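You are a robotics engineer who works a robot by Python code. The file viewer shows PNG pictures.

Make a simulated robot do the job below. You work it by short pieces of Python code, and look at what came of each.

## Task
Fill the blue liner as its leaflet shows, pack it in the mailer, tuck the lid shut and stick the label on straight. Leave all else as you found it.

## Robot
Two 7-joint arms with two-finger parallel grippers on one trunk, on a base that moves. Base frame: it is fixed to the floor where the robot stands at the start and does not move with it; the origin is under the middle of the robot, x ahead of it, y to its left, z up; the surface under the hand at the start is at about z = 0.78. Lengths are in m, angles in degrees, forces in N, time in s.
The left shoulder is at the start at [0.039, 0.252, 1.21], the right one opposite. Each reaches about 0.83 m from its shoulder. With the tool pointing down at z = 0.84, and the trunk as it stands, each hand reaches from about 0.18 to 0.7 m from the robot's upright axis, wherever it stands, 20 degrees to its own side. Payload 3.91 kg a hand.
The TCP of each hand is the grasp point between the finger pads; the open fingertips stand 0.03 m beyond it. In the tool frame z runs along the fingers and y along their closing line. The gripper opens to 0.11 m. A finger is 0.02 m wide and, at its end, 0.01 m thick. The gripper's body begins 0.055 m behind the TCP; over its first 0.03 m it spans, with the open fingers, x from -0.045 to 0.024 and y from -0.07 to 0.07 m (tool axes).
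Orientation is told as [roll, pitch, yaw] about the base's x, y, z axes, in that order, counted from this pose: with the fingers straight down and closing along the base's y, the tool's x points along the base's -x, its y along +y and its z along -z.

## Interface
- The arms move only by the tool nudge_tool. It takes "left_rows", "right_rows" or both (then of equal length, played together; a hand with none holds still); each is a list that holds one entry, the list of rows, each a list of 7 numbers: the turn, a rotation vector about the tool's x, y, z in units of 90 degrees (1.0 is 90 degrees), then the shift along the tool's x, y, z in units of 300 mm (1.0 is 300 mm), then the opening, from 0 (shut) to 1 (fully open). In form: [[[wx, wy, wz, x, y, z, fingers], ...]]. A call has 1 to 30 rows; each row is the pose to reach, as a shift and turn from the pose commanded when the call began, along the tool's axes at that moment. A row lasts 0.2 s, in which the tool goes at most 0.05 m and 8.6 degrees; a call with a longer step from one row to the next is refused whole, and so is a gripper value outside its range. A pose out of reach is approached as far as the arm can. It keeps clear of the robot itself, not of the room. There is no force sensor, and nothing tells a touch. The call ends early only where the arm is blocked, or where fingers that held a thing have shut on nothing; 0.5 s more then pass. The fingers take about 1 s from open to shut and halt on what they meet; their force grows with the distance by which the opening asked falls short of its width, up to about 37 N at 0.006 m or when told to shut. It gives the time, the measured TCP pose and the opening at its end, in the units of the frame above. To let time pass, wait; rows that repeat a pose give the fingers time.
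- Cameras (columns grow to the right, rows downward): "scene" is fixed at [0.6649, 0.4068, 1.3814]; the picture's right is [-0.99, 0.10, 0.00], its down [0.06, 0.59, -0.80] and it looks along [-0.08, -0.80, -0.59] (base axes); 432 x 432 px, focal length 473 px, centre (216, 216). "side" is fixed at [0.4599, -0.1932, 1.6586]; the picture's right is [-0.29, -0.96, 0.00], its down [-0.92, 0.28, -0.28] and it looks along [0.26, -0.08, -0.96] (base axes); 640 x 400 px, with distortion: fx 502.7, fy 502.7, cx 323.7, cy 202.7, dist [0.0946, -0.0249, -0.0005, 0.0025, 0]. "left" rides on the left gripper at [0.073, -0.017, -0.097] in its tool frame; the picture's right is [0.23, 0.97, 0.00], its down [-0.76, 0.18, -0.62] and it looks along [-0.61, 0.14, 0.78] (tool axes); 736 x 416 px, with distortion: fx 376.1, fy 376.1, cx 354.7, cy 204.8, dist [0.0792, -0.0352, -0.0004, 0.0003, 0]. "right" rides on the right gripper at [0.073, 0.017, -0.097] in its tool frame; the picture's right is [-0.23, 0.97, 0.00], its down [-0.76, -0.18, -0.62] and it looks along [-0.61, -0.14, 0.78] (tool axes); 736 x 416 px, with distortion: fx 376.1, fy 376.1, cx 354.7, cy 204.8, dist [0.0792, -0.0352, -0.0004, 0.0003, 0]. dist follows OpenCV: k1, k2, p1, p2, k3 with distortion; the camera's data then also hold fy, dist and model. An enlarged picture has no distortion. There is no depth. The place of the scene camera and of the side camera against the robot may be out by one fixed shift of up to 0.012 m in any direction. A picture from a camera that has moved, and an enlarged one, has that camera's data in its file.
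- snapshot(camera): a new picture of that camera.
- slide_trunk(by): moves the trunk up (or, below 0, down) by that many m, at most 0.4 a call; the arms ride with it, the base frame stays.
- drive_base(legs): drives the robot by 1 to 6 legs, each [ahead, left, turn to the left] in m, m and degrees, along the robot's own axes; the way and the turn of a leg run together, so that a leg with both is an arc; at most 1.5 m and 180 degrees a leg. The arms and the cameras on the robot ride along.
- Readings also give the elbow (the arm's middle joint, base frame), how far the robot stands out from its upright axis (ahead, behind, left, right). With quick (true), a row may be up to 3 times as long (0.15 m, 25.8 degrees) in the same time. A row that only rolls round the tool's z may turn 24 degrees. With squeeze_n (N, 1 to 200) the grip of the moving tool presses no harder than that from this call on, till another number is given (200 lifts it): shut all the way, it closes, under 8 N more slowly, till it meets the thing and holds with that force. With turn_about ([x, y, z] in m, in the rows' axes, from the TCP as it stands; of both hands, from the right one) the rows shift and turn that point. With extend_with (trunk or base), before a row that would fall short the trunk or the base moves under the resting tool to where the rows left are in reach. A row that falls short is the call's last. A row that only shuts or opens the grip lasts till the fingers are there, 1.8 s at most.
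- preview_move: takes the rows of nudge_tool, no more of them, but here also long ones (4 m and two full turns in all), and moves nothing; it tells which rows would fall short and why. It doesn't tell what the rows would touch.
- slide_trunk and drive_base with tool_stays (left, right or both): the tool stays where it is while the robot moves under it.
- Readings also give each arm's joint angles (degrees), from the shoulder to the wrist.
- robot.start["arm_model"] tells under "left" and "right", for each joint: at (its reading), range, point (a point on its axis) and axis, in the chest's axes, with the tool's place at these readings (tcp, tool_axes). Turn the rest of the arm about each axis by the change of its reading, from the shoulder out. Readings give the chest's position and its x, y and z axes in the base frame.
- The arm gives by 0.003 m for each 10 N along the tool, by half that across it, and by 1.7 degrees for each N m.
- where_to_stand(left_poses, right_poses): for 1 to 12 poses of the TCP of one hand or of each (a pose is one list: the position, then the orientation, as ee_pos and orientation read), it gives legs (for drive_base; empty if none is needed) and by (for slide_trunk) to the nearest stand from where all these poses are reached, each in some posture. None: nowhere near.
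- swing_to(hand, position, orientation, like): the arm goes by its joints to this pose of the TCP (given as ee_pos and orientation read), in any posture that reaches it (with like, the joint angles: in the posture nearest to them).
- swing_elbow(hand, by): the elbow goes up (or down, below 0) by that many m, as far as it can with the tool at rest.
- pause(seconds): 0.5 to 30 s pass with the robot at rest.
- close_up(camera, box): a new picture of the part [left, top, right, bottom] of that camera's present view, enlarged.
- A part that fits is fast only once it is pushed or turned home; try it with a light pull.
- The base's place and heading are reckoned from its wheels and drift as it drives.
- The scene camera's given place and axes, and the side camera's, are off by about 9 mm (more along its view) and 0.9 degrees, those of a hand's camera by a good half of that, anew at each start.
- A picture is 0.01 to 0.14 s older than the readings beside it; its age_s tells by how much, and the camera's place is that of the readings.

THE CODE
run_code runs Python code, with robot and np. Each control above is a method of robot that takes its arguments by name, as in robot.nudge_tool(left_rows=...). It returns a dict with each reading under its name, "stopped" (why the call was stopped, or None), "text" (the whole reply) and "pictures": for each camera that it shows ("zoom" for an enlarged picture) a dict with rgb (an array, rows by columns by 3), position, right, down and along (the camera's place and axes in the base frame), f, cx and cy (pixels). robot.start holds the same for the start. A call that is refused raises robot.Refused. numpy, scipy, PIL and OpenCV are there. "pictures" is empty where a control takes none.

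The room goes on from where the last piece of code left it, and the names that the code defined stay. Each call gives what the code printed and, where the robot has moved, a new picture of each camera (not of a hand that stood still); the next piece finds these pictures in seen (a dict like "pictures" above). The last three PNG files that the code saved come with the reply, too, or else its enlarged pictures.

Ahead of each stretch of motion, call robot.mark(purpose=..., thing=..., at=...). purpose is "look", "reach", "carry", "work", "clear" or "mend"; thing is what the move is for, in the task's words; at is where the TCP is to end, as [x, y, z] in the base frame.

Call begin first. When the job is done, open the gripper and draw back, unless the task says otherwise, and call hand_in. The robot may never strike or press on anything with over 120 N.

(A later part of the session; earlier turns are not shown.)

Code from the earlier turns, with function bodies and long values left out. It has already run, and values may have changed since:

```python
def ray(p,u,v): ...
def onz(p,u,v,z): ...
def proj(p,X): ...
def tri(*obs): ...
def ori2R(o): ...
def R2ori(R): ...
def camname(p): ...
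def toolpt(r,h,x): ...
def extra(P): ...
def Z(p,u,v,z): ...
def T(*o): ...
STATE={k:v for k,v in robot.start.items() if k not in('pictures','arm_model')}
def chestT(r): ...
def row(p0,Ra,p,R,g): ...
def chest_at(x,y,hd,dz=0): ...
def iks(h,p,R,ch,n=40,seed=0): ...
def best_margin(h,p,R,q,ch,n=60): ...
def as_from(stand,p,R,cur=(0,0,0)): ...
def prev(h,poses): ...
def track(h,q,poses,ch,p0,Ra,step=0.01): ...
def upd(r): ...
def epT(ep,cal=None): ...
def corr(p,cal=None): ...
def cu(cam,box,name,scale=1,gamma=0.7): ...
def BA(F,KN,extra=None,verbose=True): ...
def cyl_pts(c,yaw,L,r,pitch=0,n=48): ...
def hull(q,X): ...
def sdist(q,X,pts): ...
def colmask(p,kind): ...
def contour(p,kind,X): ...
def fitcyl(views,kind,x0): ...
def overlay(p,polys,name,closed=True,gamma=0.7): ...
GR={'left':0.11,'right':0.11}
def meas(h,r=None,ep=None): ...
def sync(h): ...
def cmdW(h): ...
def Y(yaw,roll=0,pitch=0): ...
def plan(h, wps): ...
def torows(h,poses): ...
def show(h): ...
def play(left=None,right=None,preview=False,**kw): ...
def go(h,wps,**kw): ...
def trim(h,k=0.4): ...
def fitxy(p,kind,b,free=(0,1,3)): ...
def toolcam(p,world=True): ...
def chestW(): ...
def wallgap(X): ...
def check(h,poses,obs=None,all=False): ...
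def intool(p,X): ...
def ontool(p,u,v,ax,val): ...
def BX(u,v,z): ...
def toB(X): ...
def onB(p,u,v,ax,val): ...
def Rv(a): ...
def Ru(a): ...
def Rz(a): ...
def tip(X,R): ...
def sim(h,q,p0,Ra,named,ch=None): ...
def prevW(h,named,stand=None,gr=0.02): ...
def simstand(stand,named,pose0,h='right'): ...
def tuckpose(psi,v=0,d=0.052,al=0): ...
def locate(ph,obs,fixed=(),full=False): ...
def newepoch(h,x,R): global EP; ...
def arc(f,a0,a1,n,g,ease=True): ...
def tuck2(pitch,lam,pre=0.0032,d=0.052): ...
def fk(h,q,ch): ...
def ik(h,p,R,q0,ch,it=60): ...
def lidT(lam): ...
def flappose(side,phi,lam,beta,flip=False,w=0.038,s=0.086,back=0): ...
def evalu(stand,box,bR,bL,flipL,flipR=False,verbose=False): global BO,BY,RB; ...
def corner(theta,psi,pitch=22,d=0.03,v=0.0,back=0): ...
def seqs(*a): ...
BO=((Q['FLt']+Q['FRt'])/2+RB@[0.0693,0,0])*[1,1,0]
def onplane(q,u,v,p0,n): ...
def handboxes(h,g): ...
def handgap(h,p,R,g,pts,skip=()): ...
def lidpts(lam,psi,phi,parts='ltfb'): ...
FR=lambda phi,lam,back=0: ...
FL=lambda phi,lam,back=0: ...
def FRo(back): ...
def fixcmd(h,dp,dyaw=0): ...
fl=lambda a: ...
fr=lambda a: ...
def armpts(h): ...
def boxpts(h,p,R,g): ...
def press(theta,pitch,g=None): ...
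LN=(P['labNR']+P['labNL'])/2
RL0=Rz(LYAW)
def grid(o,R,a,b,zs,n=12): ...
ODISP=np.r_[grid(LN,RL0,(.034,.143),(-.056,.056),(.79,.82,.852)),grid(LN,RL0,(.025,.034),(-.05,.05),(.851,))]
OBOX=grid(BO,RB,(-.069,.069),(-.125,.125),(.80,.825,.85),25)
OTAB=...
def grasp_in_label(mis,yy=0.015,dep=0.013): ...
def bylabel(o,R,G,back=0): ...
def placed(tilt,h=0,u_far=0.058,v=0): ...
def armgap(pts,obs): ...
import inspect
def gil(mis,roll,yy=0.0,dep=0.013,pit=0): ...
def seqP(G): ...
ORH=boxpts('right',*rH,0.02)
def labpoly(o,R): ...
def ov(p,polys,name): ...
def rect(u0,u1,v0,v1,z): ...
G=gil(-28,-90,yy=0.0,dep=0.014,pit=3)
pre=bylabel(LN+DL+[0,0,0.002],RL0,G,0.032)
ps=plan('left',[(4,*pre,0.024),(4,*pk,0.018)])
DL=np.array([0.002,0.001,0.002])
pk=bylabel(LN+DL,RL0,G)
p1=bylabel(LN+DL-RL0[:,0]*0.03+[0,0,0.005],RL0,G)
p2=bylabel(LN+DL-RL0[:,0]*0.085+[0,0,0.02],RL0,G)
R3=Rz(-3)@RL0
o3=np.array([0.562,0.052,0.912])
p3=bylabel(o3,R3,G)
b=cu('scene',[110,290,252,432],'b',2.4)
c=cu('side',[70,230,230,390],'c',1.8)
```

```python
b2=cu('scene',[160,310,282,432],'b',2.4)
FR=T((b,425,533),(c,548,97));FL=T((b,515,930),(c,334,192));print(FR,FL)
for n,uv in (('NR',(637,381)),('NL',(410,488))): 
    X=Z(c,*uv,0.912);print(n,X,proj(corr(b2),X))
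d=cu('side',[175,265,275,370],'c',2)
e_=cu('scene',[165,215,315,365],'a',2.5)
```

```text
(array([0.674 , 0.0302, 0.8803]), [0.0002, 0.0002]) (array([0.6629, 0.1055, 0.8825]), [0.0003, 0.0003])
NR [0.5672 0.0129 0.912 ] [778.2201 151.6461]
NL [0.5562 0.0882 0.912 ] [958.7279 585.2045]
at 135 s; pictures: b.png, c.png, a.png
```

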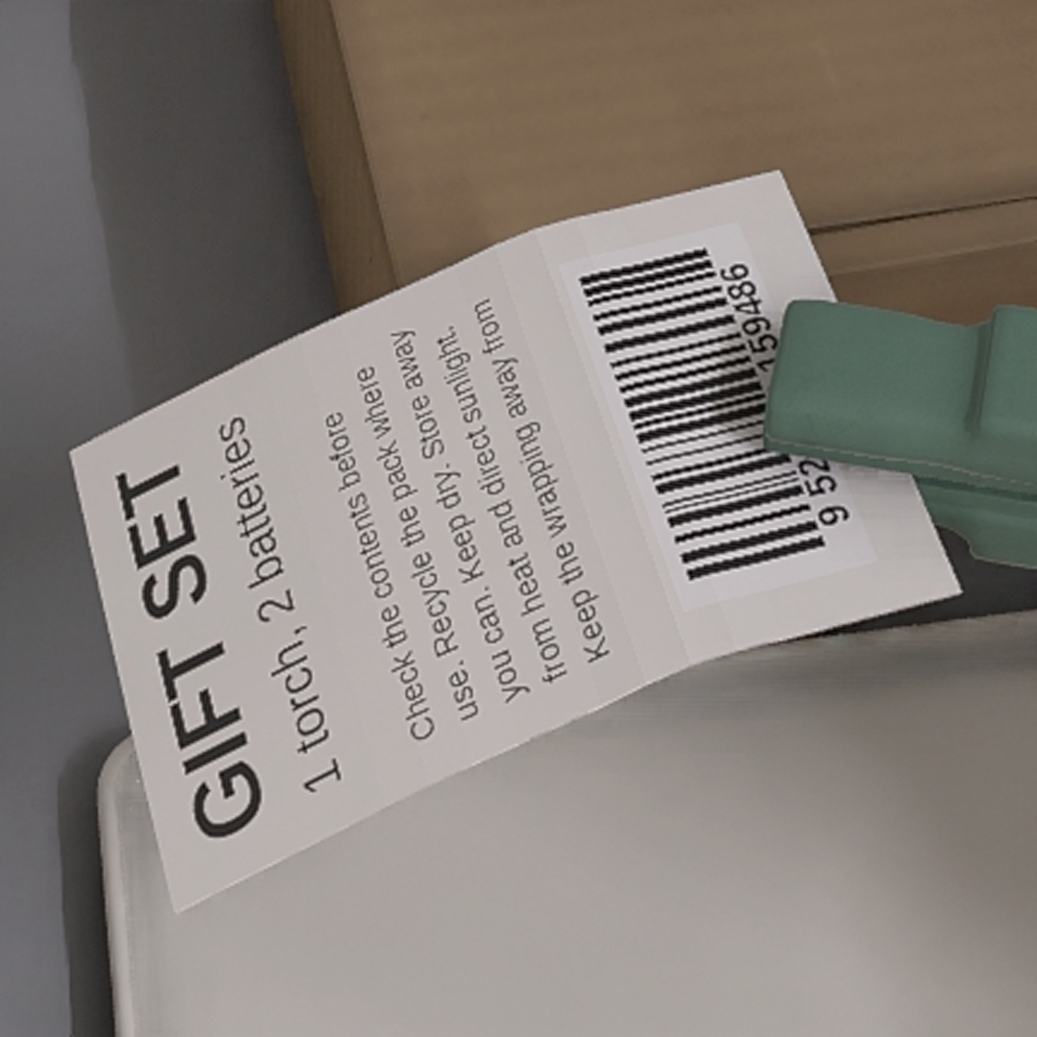

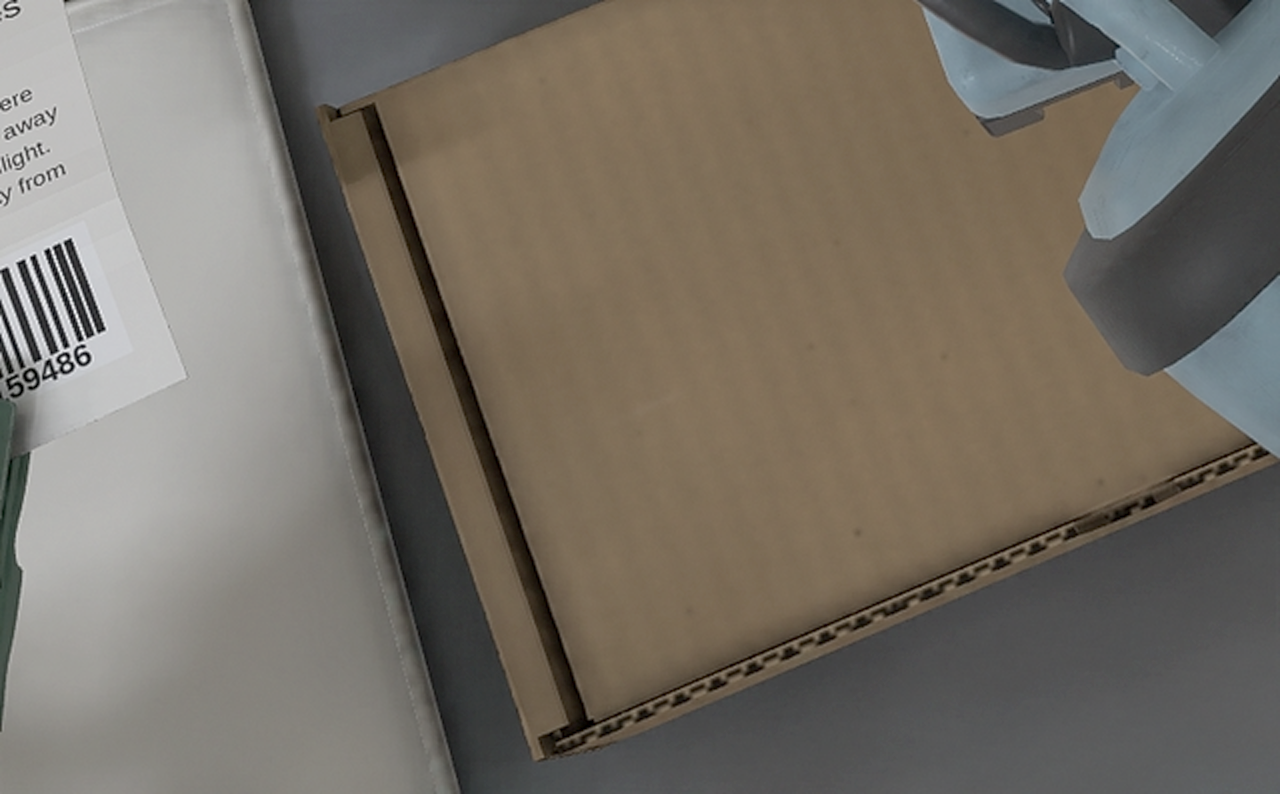

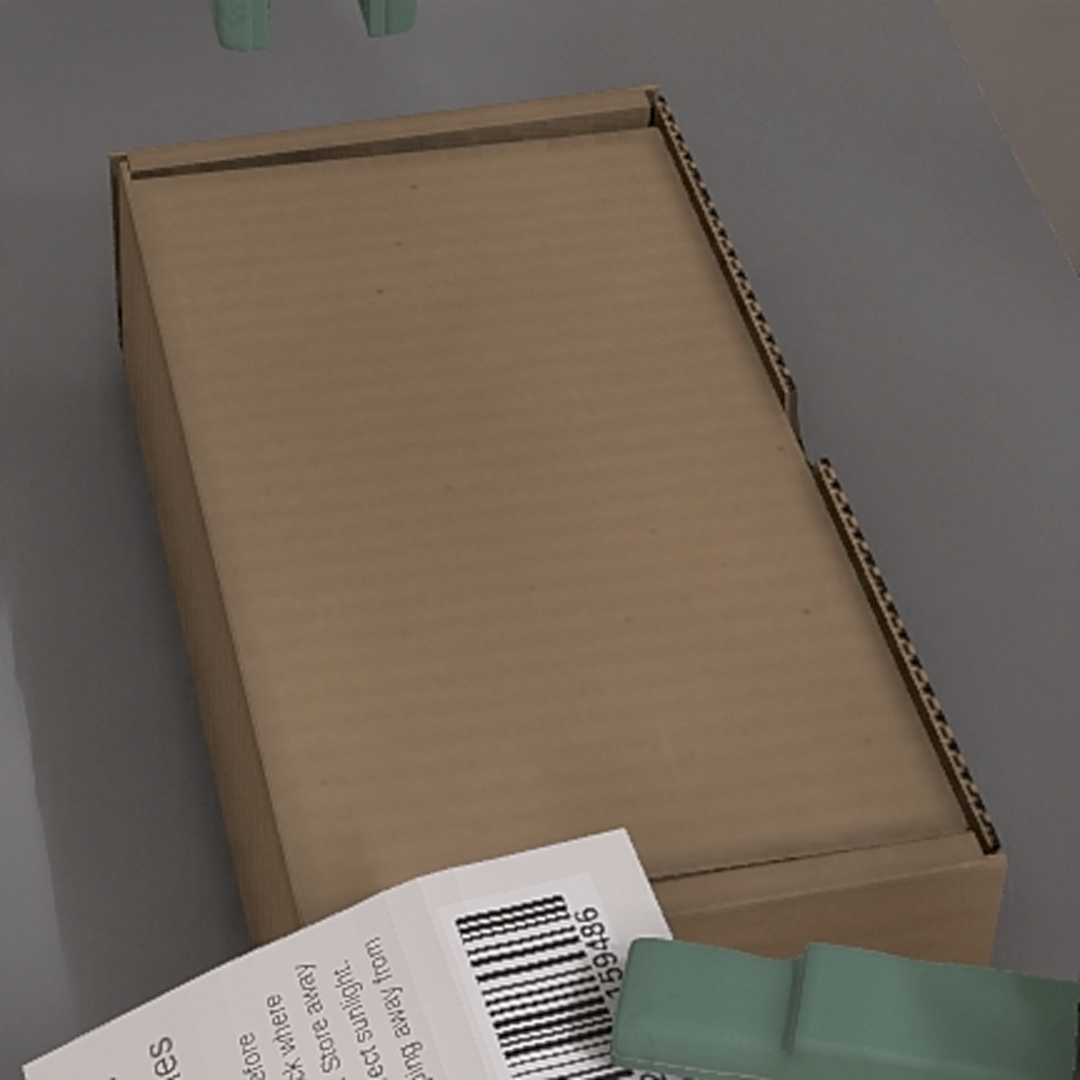

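```python
NR=T((b2,780,170),(c,637,381));NL=T((b2,963,592),(c,410,488));print(NR,NL)
NR,NL,FR_,FL_=NR[0],NL[0],FR[0],FL[0]
ey=(NL-NR)+(FL_-FR_);W_=np.linalg.norm(ey)/2;ey/=np.linalg.norm(ey);print('width',W_,'ey',ey,'yaw',np.degrees(np.arctan2(-ey[0],ey[1])))
ln=(FR_+FL_-NR-NL)/2;print(ln,np.linalg.norm(ln),np.degrees(np.arctan2(ln[1],ln[0])))
# hinge points on right edge
def onplane(p,u,v,X0,n):
    q=corr(p);d_=q['along']+q['right']*(u-q['cx'])/q['f']+q['down']*(v-q['cy'])/q['f'];return q['position']+d_*((X0-q['position'])@n)/(d_@n)
ex=np.cross(ey,[0,0,1]);ex/=np.linalg.norm(ex)
for uv in[(780,170),(575,218),(535,229),(497,244),(283,343),(69,451)]:
    X=onplane(b2,*uv,NR,ey);print(uv,round((X-NR)@ex,4),round(X[2]-NR[2],4))
cs={'FR':Z(e_,657,86,.849),'BR':Z(e_,110,155,.849),'BL':Z(e_,302,973,.849),'FL':Z(e_,1007,856,.849),'BLs':Z(d,318,107,.849),'FLs':Z(d,535,760,.849)}
for k,v in cs.items(): print(k,v,toB(v))
print('FL tri',T((e_,1007,856),(d,535,760)),'BL tri',T((e_,302,973),(d,318,107)))
for u1,u2 in(((806,611),(858,532)),((869,742),(688,610)),((653,531),(944,356)),((781,449),(1101,482))):
    X,er=T((e_,*u1),(d,*u2));print('spot',toB(X),er)
for nm,uv in(('lidFR',(658,127)),('lidBR',(131,181))): print(nm,onB(e_,*uv,1,-0.1135))
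```

```text
(array([0.5673, 0.0138, 0.9091]), [0.0003, 0.0003]) (array([0.556 , 0.0886, 0.9112]), [0.0003, 0.0003])
width 0.07594260396488849 ey [-0.1478  0.9886  0.0282] yaw 8.503489721241413
[ 0.1068  0.0167 -0.0287] 0.11187126755466992 8.86937634859318
(780, 170) -0.0004 -0.0002
(575, 218) 0.0312 -0.0012
(535, 229) 0.0373 -0.0018
(497, 244) 0.0431 -0.0033
(283, 343) 0.0755 -0.0149
(69, 451) 0.108 -0.0286
FR [ 0.5049 -0.271   0.849 ] [-0.0676 -0.1272  0.849 ]
BR [ 0.6443 -0.2578  0.849 ] [ 0.0724 -0.1241  0.849 ]
BL [ 0.6217 -0.008   0.849 ] [0.0678 0.1267 0.849 ]
FL [ 0.4818 -0.0207  0.849 ] [-0.0727  0.1241  0.849 ]
BLs [ 0.6218 -0.0076  0.849 ] [0.068  0.1271 0.849 ]
FLs [ 0.4824 -0.0197  0.849 ] [-0.072   0.1251  0.849 ]
FL tri (array([ 0.4822, -0.0198,  0.8501]), [0.0001, 0.0001]) BL tri (array([ 0.6217, -0.0077,  0.8494]), [0.0, 0.0])
spot [-0.0538  0.0511  0.8456] [0.0001, 0.0001]
spot [-0.0559  0.0882  0.8455] [0.0003, 0.0003]
spot [-0.0274  0.0231  0.8465] [0.0002, 0.0002]
spot [-0.0627  0.0018  0.8449] [0.0002, 0.0002]
lidFR [-0.0644 -0.1135  0.8469]
lidBR [ 0.0686 -0.1135  0.8487]
at 135 s; pictures: none, as the robot has not moved
```

```python
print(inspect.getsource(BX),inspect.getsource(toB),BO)
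BY=5.16;RB=Rz(BY);BO=np.array(BO,float);BO[:2]=[0.5633,-0.1391]
print([toB(v) for v in cs.values()])
lz=lambda u:0.8474+0.035*u
oL=(NR+NL)/2;RLb=np.c_[ex,ey,np.cross(ex,ey)];RLb=Rz(0.1)@RLb
p_,R_=cmdW('left');G2=(RLb.T@(p_-oL),RLb.T@R_)
UF=0.059
def held(a,th,h=0):
    u=UF-0.077*np.cos(np.radians(a))-0.037*np.cos(np.radians(th));z=lz(UF)+0.0005+0.077*np.sin(np.radians(a))+0.037*np.sin(np.radians(th))+h
    return bylabel(BX(u,0,z),Rv(-(th-2.5))@RB,G2)
hov=held(20.5,2.5,0.011)
mid=bylabel(BX(-0.035,0.09,0.912),Rz(6.5),G2)
fin=held(0.5,26)
S=[('mid',mid),('hov',hov),('fin',fin),('out',(fin[0]-fin[1][:,2]*0.06,fin[1]))]
sim('left',STATE['left_joint angles'],p_,R_,S);print(prevW('left',S,gr=0))
ps=plan('left',[(5,*mid,0.0),(7,*hov,0.0)])
print([min(handgap('left',p,R,g,o)[0] for p,R,g in ps) for o in(OBOX,OTAB,ORH)])
```

```text
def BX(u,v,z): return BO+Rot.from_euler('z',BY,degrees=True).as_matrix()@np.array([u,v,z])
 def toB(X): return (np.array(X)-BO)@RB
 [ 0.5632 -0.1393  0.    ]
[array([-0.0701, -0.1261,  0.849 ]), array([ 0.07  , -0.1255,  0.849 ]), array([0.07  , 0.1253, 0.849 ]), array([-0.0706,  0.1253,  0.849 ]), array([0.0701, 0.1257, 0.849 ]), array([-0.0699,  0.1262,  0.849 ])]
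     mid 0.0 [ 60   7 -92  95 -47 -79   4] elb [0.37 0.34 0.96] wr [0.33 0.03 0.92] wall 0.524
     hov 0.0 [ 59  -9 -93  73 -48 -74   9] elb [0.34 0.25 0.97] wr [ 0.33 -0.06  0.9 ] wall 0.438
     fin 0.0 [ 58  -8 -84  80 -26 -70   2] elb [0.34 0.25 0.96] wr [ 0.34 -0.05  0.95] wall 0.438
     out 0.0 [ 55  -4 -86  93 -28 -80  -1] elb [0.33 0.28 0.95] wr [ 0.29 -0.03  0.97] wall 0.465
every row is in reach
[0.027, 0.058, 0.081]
at 135 s; pictures: scene, side
```

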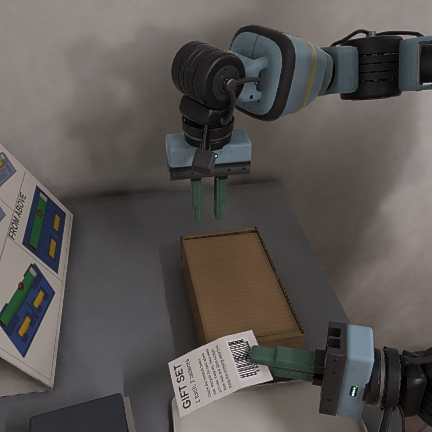

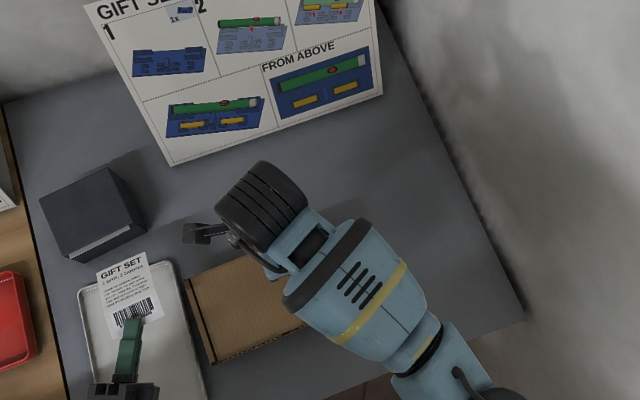

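```python
hov=held(20.5,2.5,0.014)
robot.mark(purpose='carry',thing='label',at=fin[0].tolist())
go('left',[(5,*mid,0.0),(7,*hov,0.0)])
b=cu('scene',[190,225,290,325],'b',2.5);c=cu('side',[230,240,330,345],'c',1.8);a=cu('right',[120,0,480,200],'a',1.5)
```

```text
left at [ 0.5019 -0.1318  0.8956] [  87.5   -1.6 -112.8] err mm [ 1.7 -2.   0. ] deg [-0.1  0.3  0.2] grip 0.0003 elbow [0.3413, 0.2413, 0.9665] q [59.3, -9.5, -92.7, 72.6, -47.6, -73.7, 8.8]
at 138 s; pictures: scene, left, side, b.png, c.png, a.png
```

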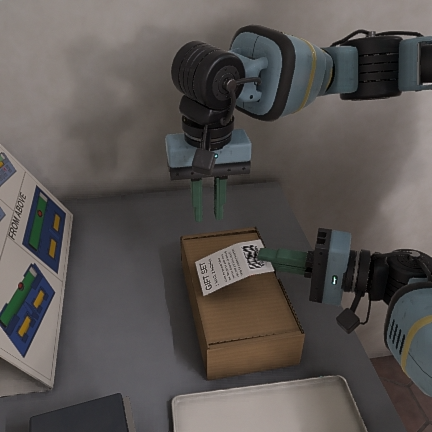

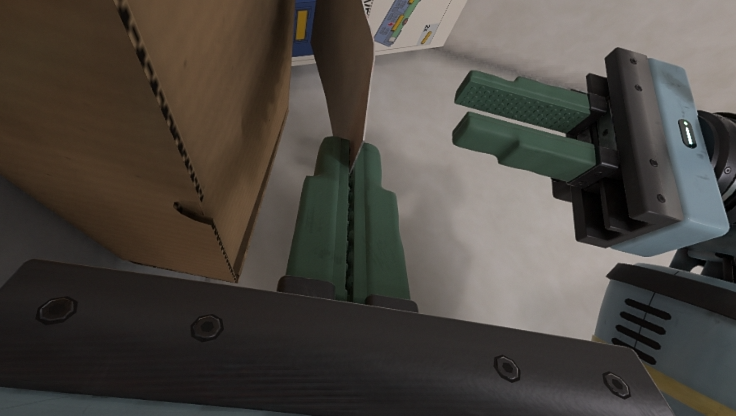

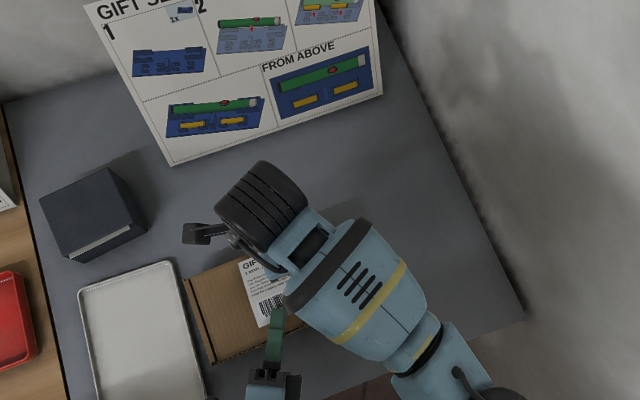

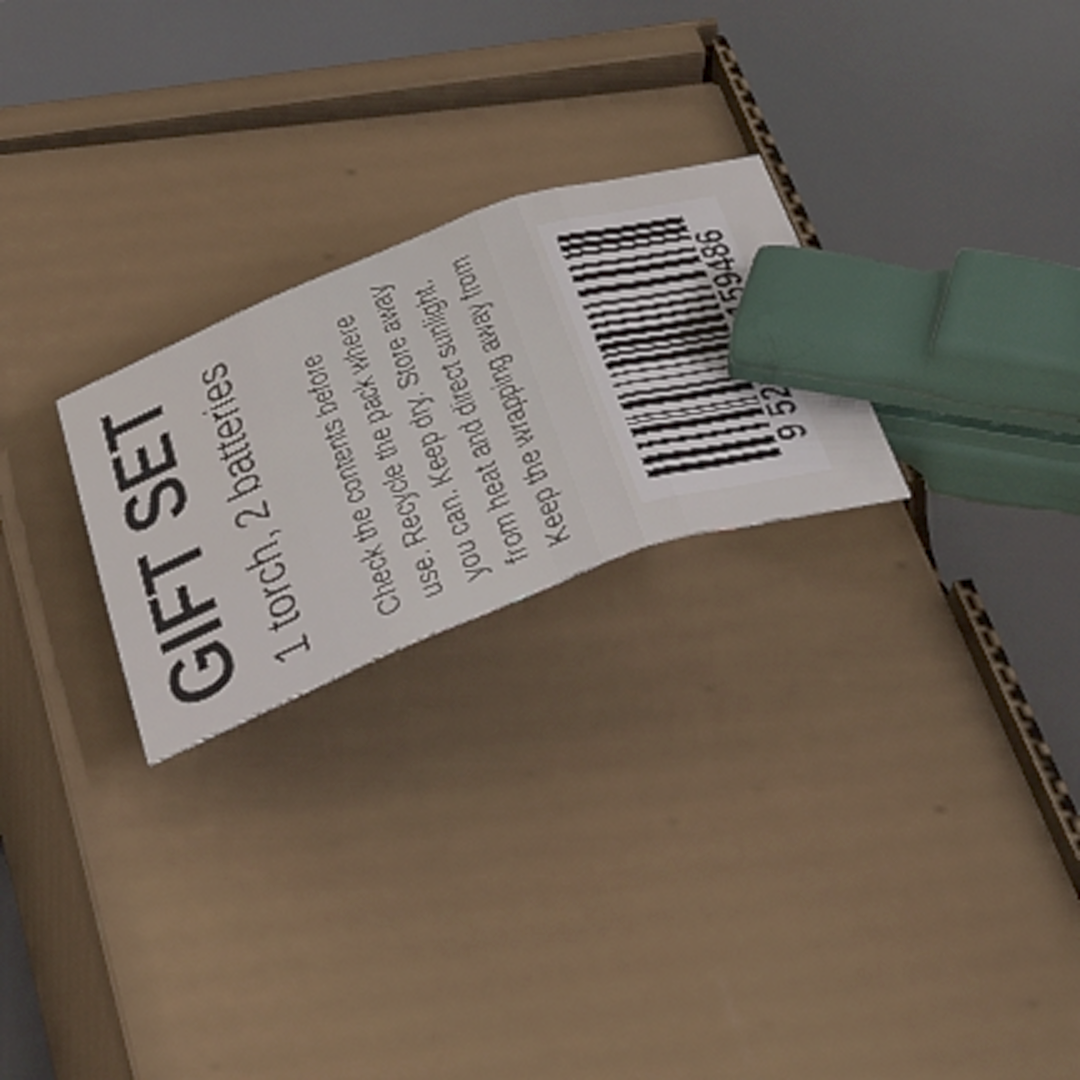

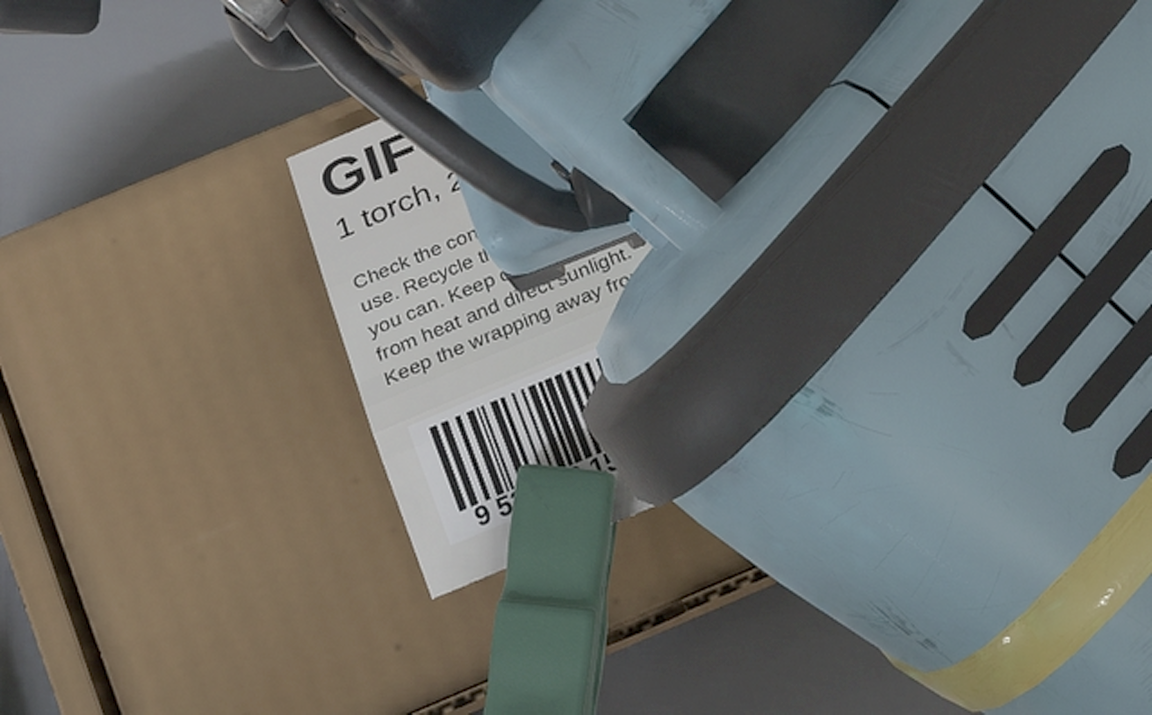

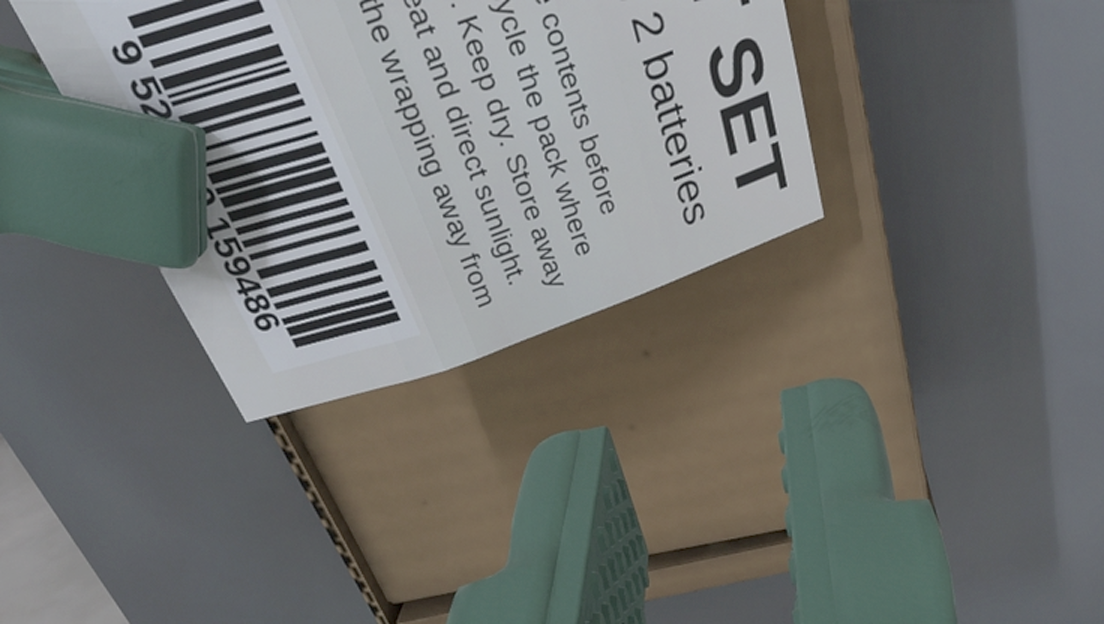

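```python
fl,e1=T((b,149,765),(c,286,158));nl,e2=T((b,910,497),(c,432,599));print(toB(fl),e1,toB(nl),e2)
fr=Z(b,57,401,fl[2]);nr=Z(b,759,155,nl[2]);print(toB(fr),toB(nr))
print([ (toB(x),e) for x,e in (T((b,57,401),(a,823,217)),T((b,759,155),(a,246,422)))])
d1=toB(fl)-toB(nl);d2=toB(fl)-toB(fr);d3=toB(nl)-toB(nr)
print(np.degrees(np.arctan2(d1[1],d1[0])),np.degrees(np.arctan2(-d2[0],d2[1])),np.degrees(np.arctan2(-d3[0],d3[1])),np.linalg.norm(d1))
```

```text
[0.0578 0.0362 0.8609] [0.0002, 0.0002] [-0.0497  0.0363  0.8918] [0.0002, 0.0002]
[ 0.0574 -0.0403  0.8609] [-0.0501 -0.0399  0.8918]
[(array([ 0.0578, -0.0396,  0.8616]), [0.0003, 0.0003]), (array([-0.0499, -0.0397,  0.8919]), [0.0002, 0.0002])]
-0.0795631856339645 -0.32204712160537347 -0.3128835560184432 0.11188427864052902
at 138 s; pictures: none, as the robot has not moved
```

```python
def held(a,th,h=0):
    u=UF+0.0003-0.077*np.cos(np.radians(a))-0.037*np.cos(np.radians(th));z=lz(UF)+0.001+0.077*np.sin(np.radians(a))+0.037*np.sin(np.radians(th))+h
    return bylabel(BX(u,0.0015,z),Rv(-(th-2.5))@Rz(BY+0.2),G2)
fin=held(0.5,26)
B_=toB(boxpts('left',*fin,0.0)[:27*6]);m_=B_[:,0]>-0.07
print('lowest finger point above lid',(B_[m_,2]-lz(B_[m_,0])).min())
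RPr=Rv(2)@Y(BY-90)
ra=tip(BX(0.021,0,lz(0.021)+0.03),RPr);rp=tip(BX(0.021,0,lz(0.021)),RPr)
print(handgap('left',*fin,0.012,boxpts('right',*rp,0.028)),handgap('right',*rp,0.028,boxpts('left',*fin,0.012)))
L=plan('left',[(3,*held(22,3),0.0),(2,*held(14,11),0.0),(2,*held(7,19),0.0),(3,*fin,0.0)])
Rr=plan('right',[(10,*ra,0.028)])
check('right',Rr,obs=boxpts('left',*fin,0.0))
robot.mark(purpose='carry',thing='label',at=fin[0].tolist())
play(left=L,right=Rr)
b=cu('scene',[185,220,295,330],'b',2.5);c=cu('left',[140,0,560,240],'c',1.5);a=cu('right',[0,0,736,416],'a',1.5)
```

```text
lowest finger point above lid 0.006095688659418008
(0.02, 'tip') (0.018, 'fing')
min lid gap 0.089 wall gap 0.162 max err 0.0002 end q [  82.   26.  -67.   80. -116.   93.  -58.] elbow [ 0.3161 -0.3029  1.0834]
left at [ 0.5006 -0.1291  0.8752] [  66.5  -12.3 -110.3] err mm [-0.8 -0.8  0.3] deg [-0.1  0.2 -0.1] grip 0.0003 elbow [0.3419, 0.2529, 0.9598] q [57.5, -7.6, -83.2, 79.6, -26.5, -70.1, 2.3]
right at [ 0.5825 -0.1382  0.9062] [  2.2  -0.1 -85.1] err mm [-0.6 -0.9 -1.9] deg [-0.1 -0.2 -0.3] grip 0.0289 elbow [0.313, -0.3098, 1.0845] q [81.8, 26.7, -67.9, 80.1, -115.9, 93.0, -57.3]
at 140 s; pictures: scene, right, left, side, b.png, c.png, a.png
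```

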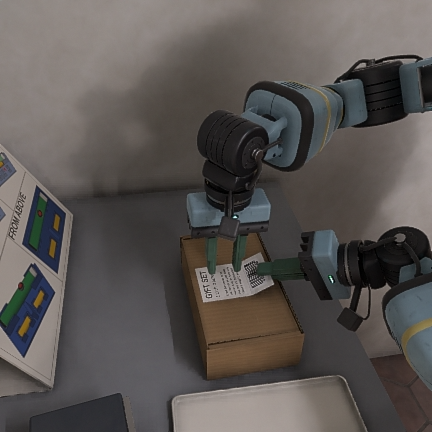

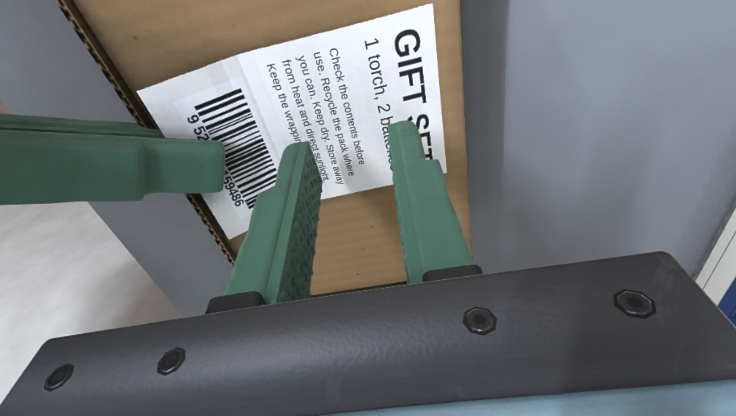

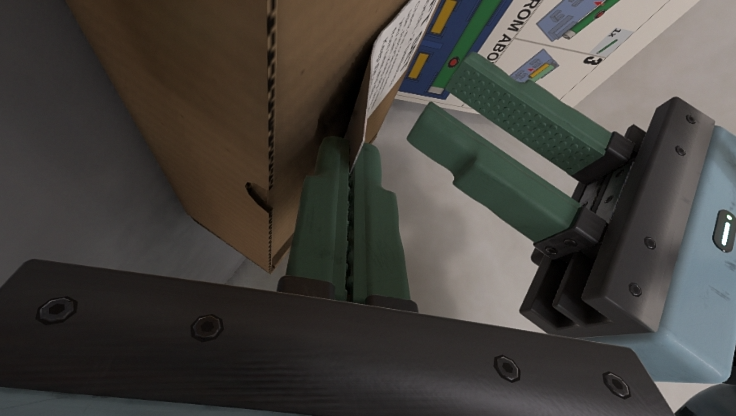

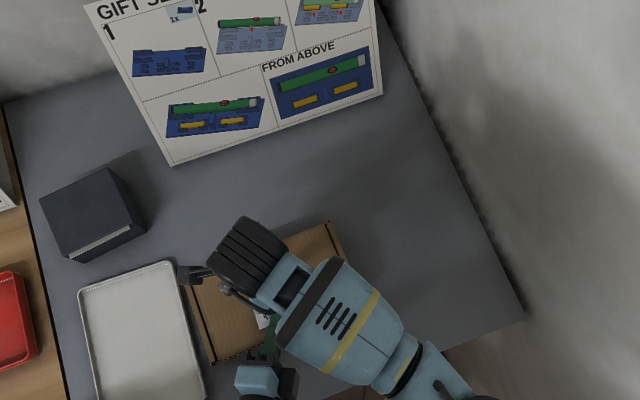

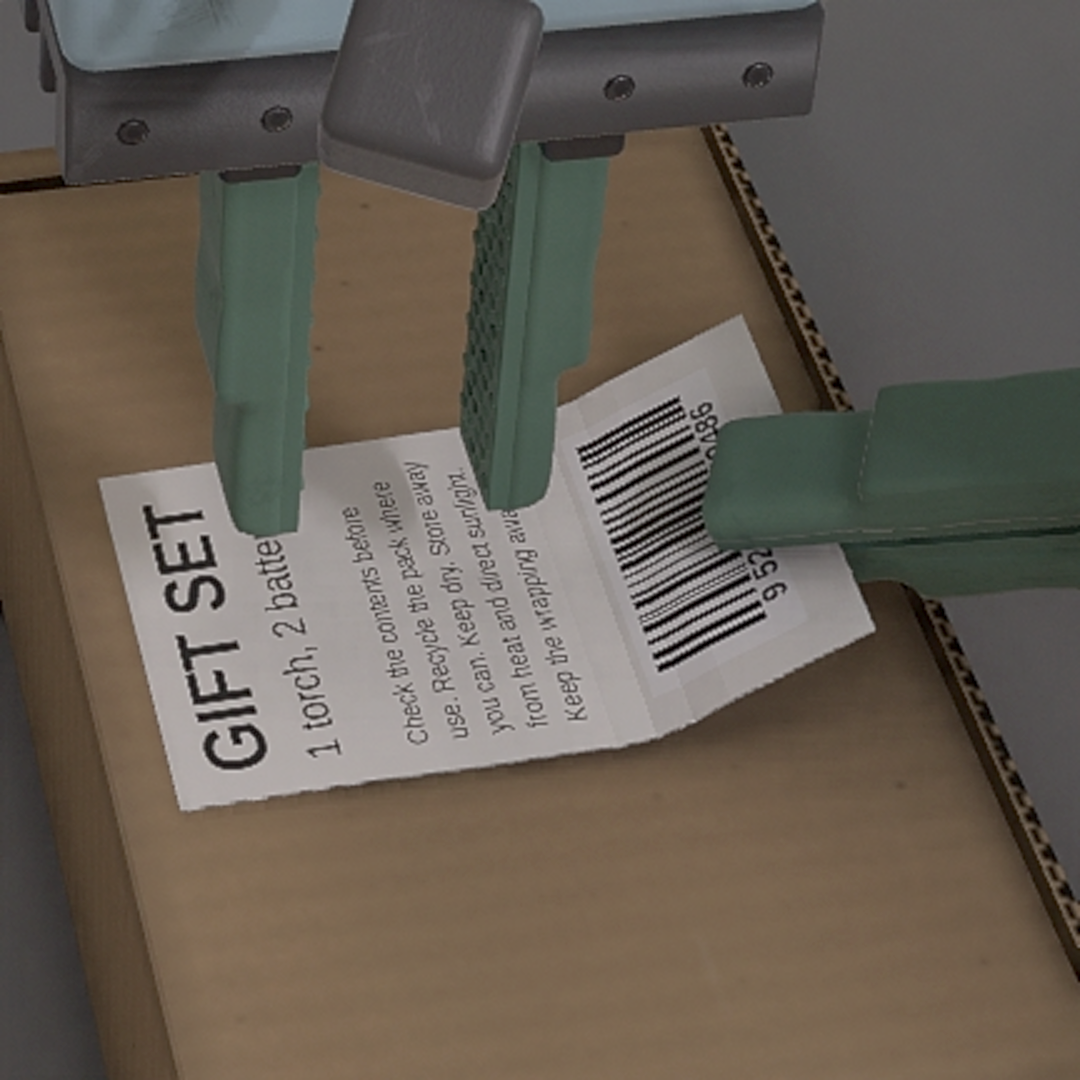

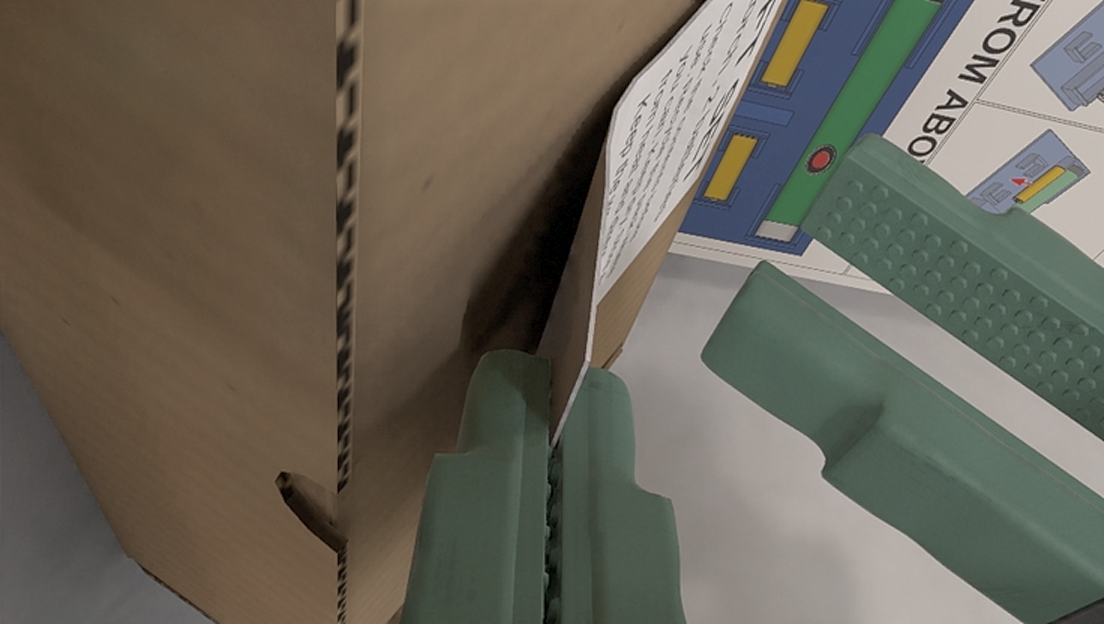

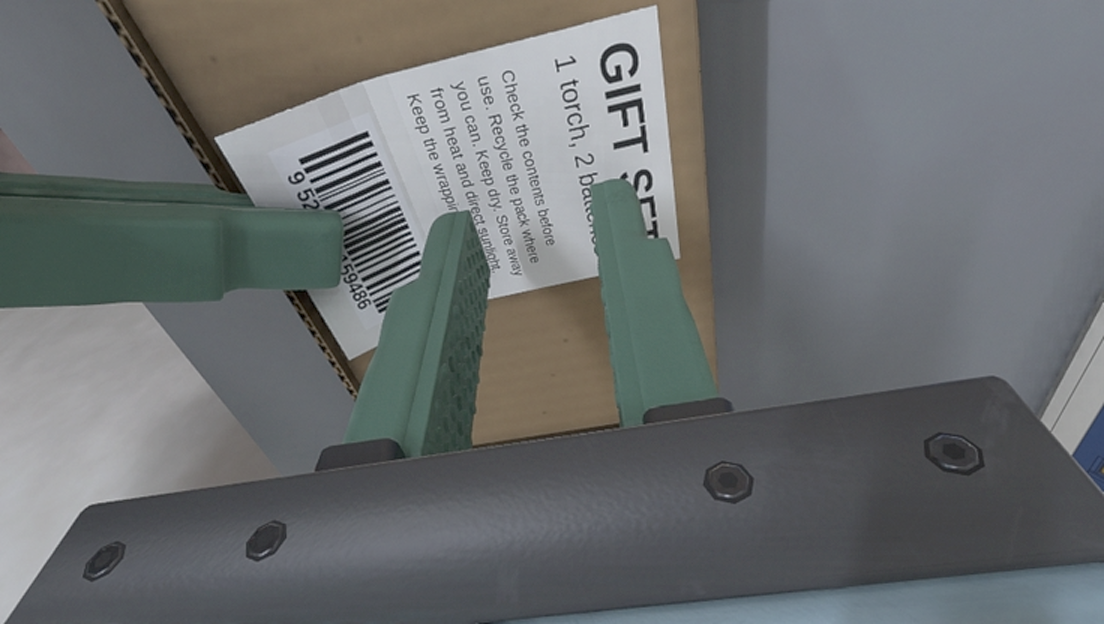

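```python
fl=toB(T((b,181,811),(a,656,6))[0]);nl=toB(T((b,875,629),(a,214,137))[0]);nr=toB(T((b,741,315),(a,347,360))[0]);fr=toB(Z(b,99,478,fl[2]))
print(fl,fr,nl,nr);ang=np.degrees(np.arctan2((fl+fr-nl-nr)[1],(fl+fr-nl-nr)[0]));print('skew',ang)
print('right tips',onB(b,296,532,1,0.009),onB(b,493,510,1,0.009))
assert abs(ang)<1.5 and 0.053<fl[0]<0.064
robot.mark(purpose='work',thing='label',at=rp[0].tolist())
go('right',[(4,rp[0]+[0,0,0.004],RPr,0.028),(3,rp[0]+[0,0,-0.0018],RPr,0.028),(1,None,None,None)])
b=cu('scene',[185,220,295,330],'b',2.5);c=cu('left',[140,0,560,240],'c',1.5);a=cu('right',[0,0,736,416],'a',1.5)
```

```text
[0.0588 0.0393 0.8498] [ 0.0585 -0.0369  0.8498] [-0.0504  0.0397  0.8674] [-0.0501 -0.0343  0.8689]
skew -0.8091425898320838
right tips [0.0347 0.009  0.8757] [0.003  0.009  0.8745]
right at [ 0.5835 -0.1376  0.8804] [  2.   -0.1 -85.2] err mm [ 0.4 -0.3  4.1] deg [-0.1 -0.  -0.4] grip 0.0294 elbow [0.3118, -0.3007, 1.0733] q [80.1, 25.8, -69.0, 77.3, -117.2, 90.1, -58.5]
at 142 s; pictures: scene, right, side, b.png, c.png, a.png
```

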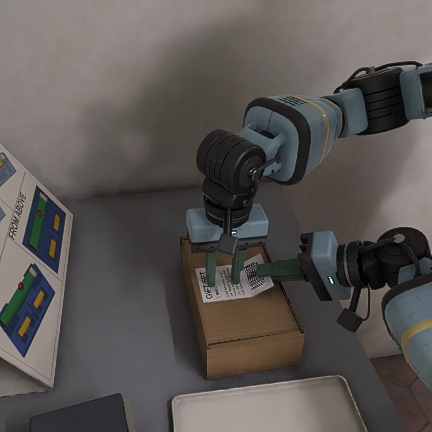

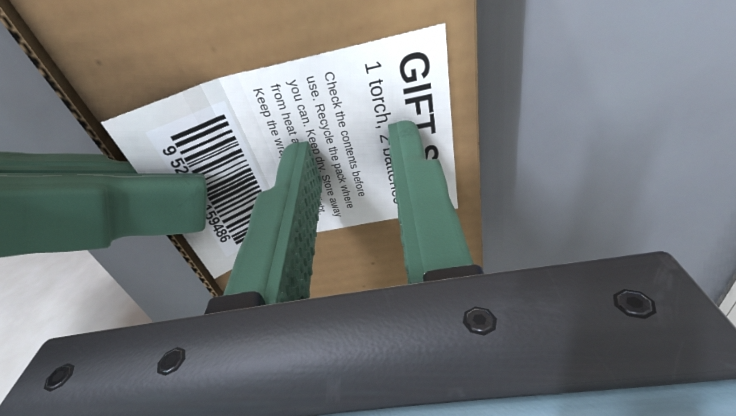

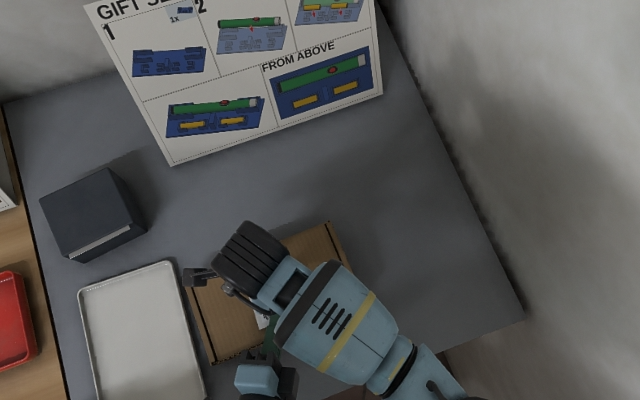

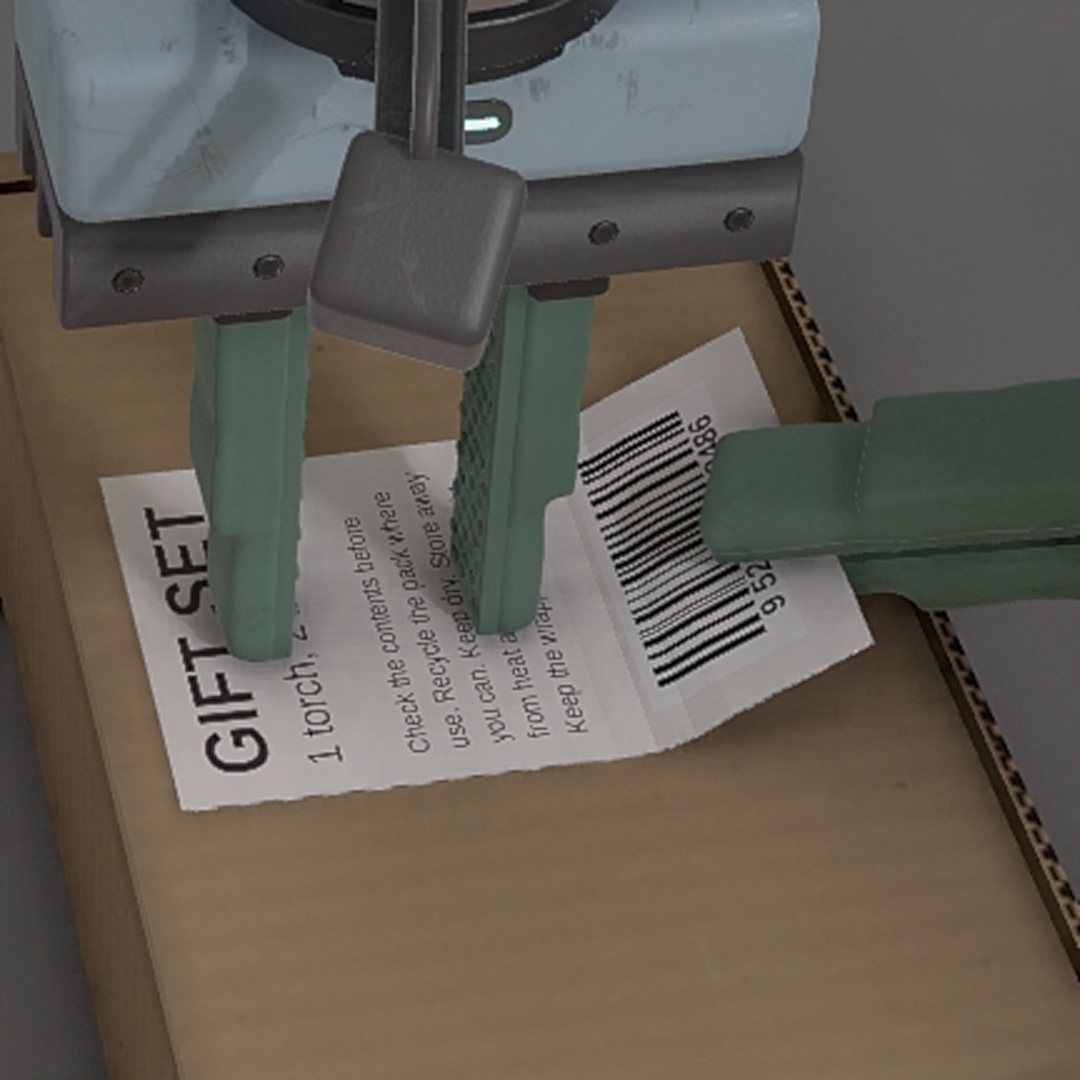

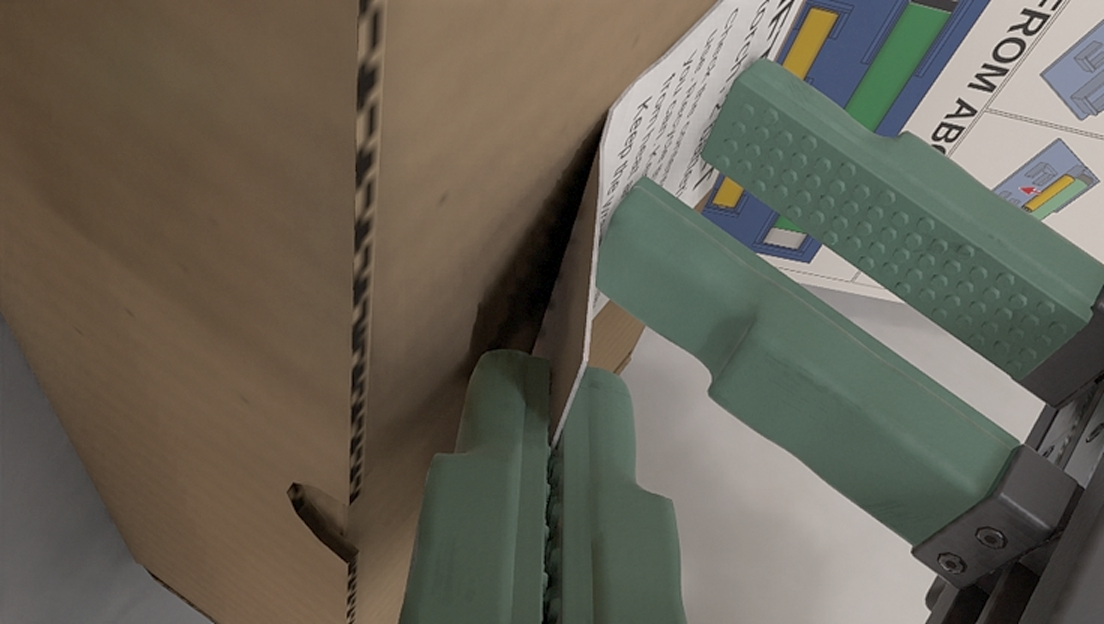

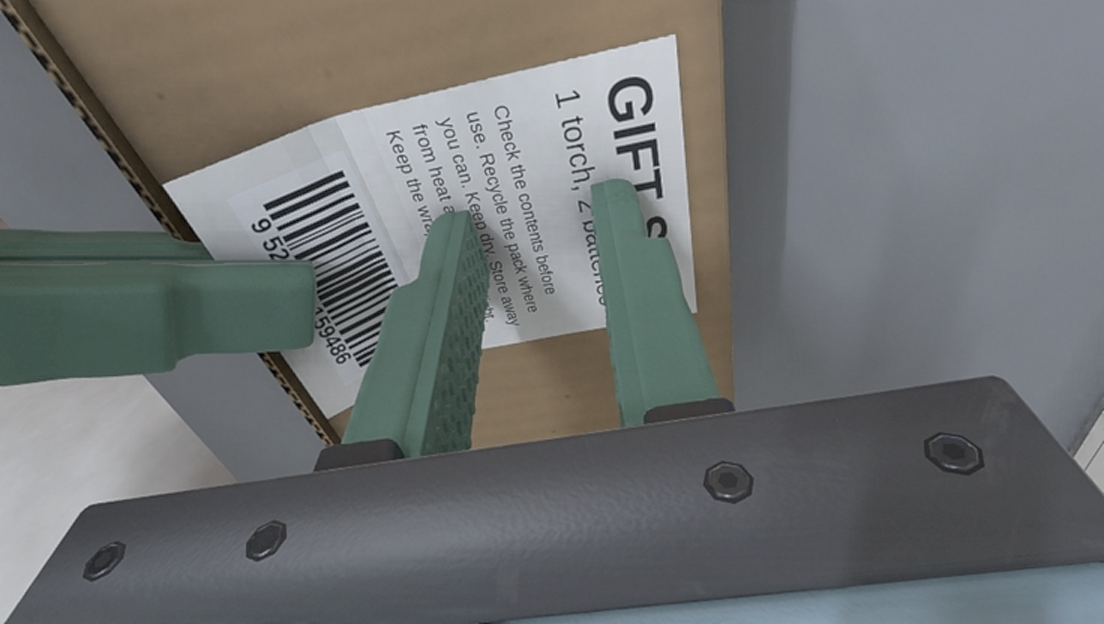

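```python
bk=-(Rv(-26)@RB)[:,0];upn=fin[1][:,1];print(upn)
o1=fin[0]+upn*0.002;o2=o1+bk*0.035;rest=(np.array([0.42,-0.03,0.945]),fin[1])
print(prevW('left',[('o2',(o2,fin[1])),('rest',rest)]))
robot.mark(purpose='clear',thing='label',at=rest[0].tolist())
L=[(fin[0],fin[1],0.013)];GR['left']=0.013
L+=plan('left',[(2,o1+bk*0.008,fin[1],0.013),(3,o2,fin[1],0.013),(6,*rest,0.08)])
play(left=L)
b=cu('scene',[185,220,295,330],'b',2.5);a=cu('right',[0,0,736,416],'a',1.5)
```

```text
[0.4385 0.0433 0.8977]
every row is in reach
left at [ 0.4189 -0.0295  0.9458] [  66.6  -12.1 -110.3] err mm [-1.1  0.5  0.8] deg [ 0.   0.  -0.1] grip 0.0794 elbow [0.3427, 0.3323, 0.9427] q [54.1, 5.8, -85.6, 116.7, -27.5, -92.0, -6.9]
at 145 s; pictures: scene, left, side, b.png, a.png
```

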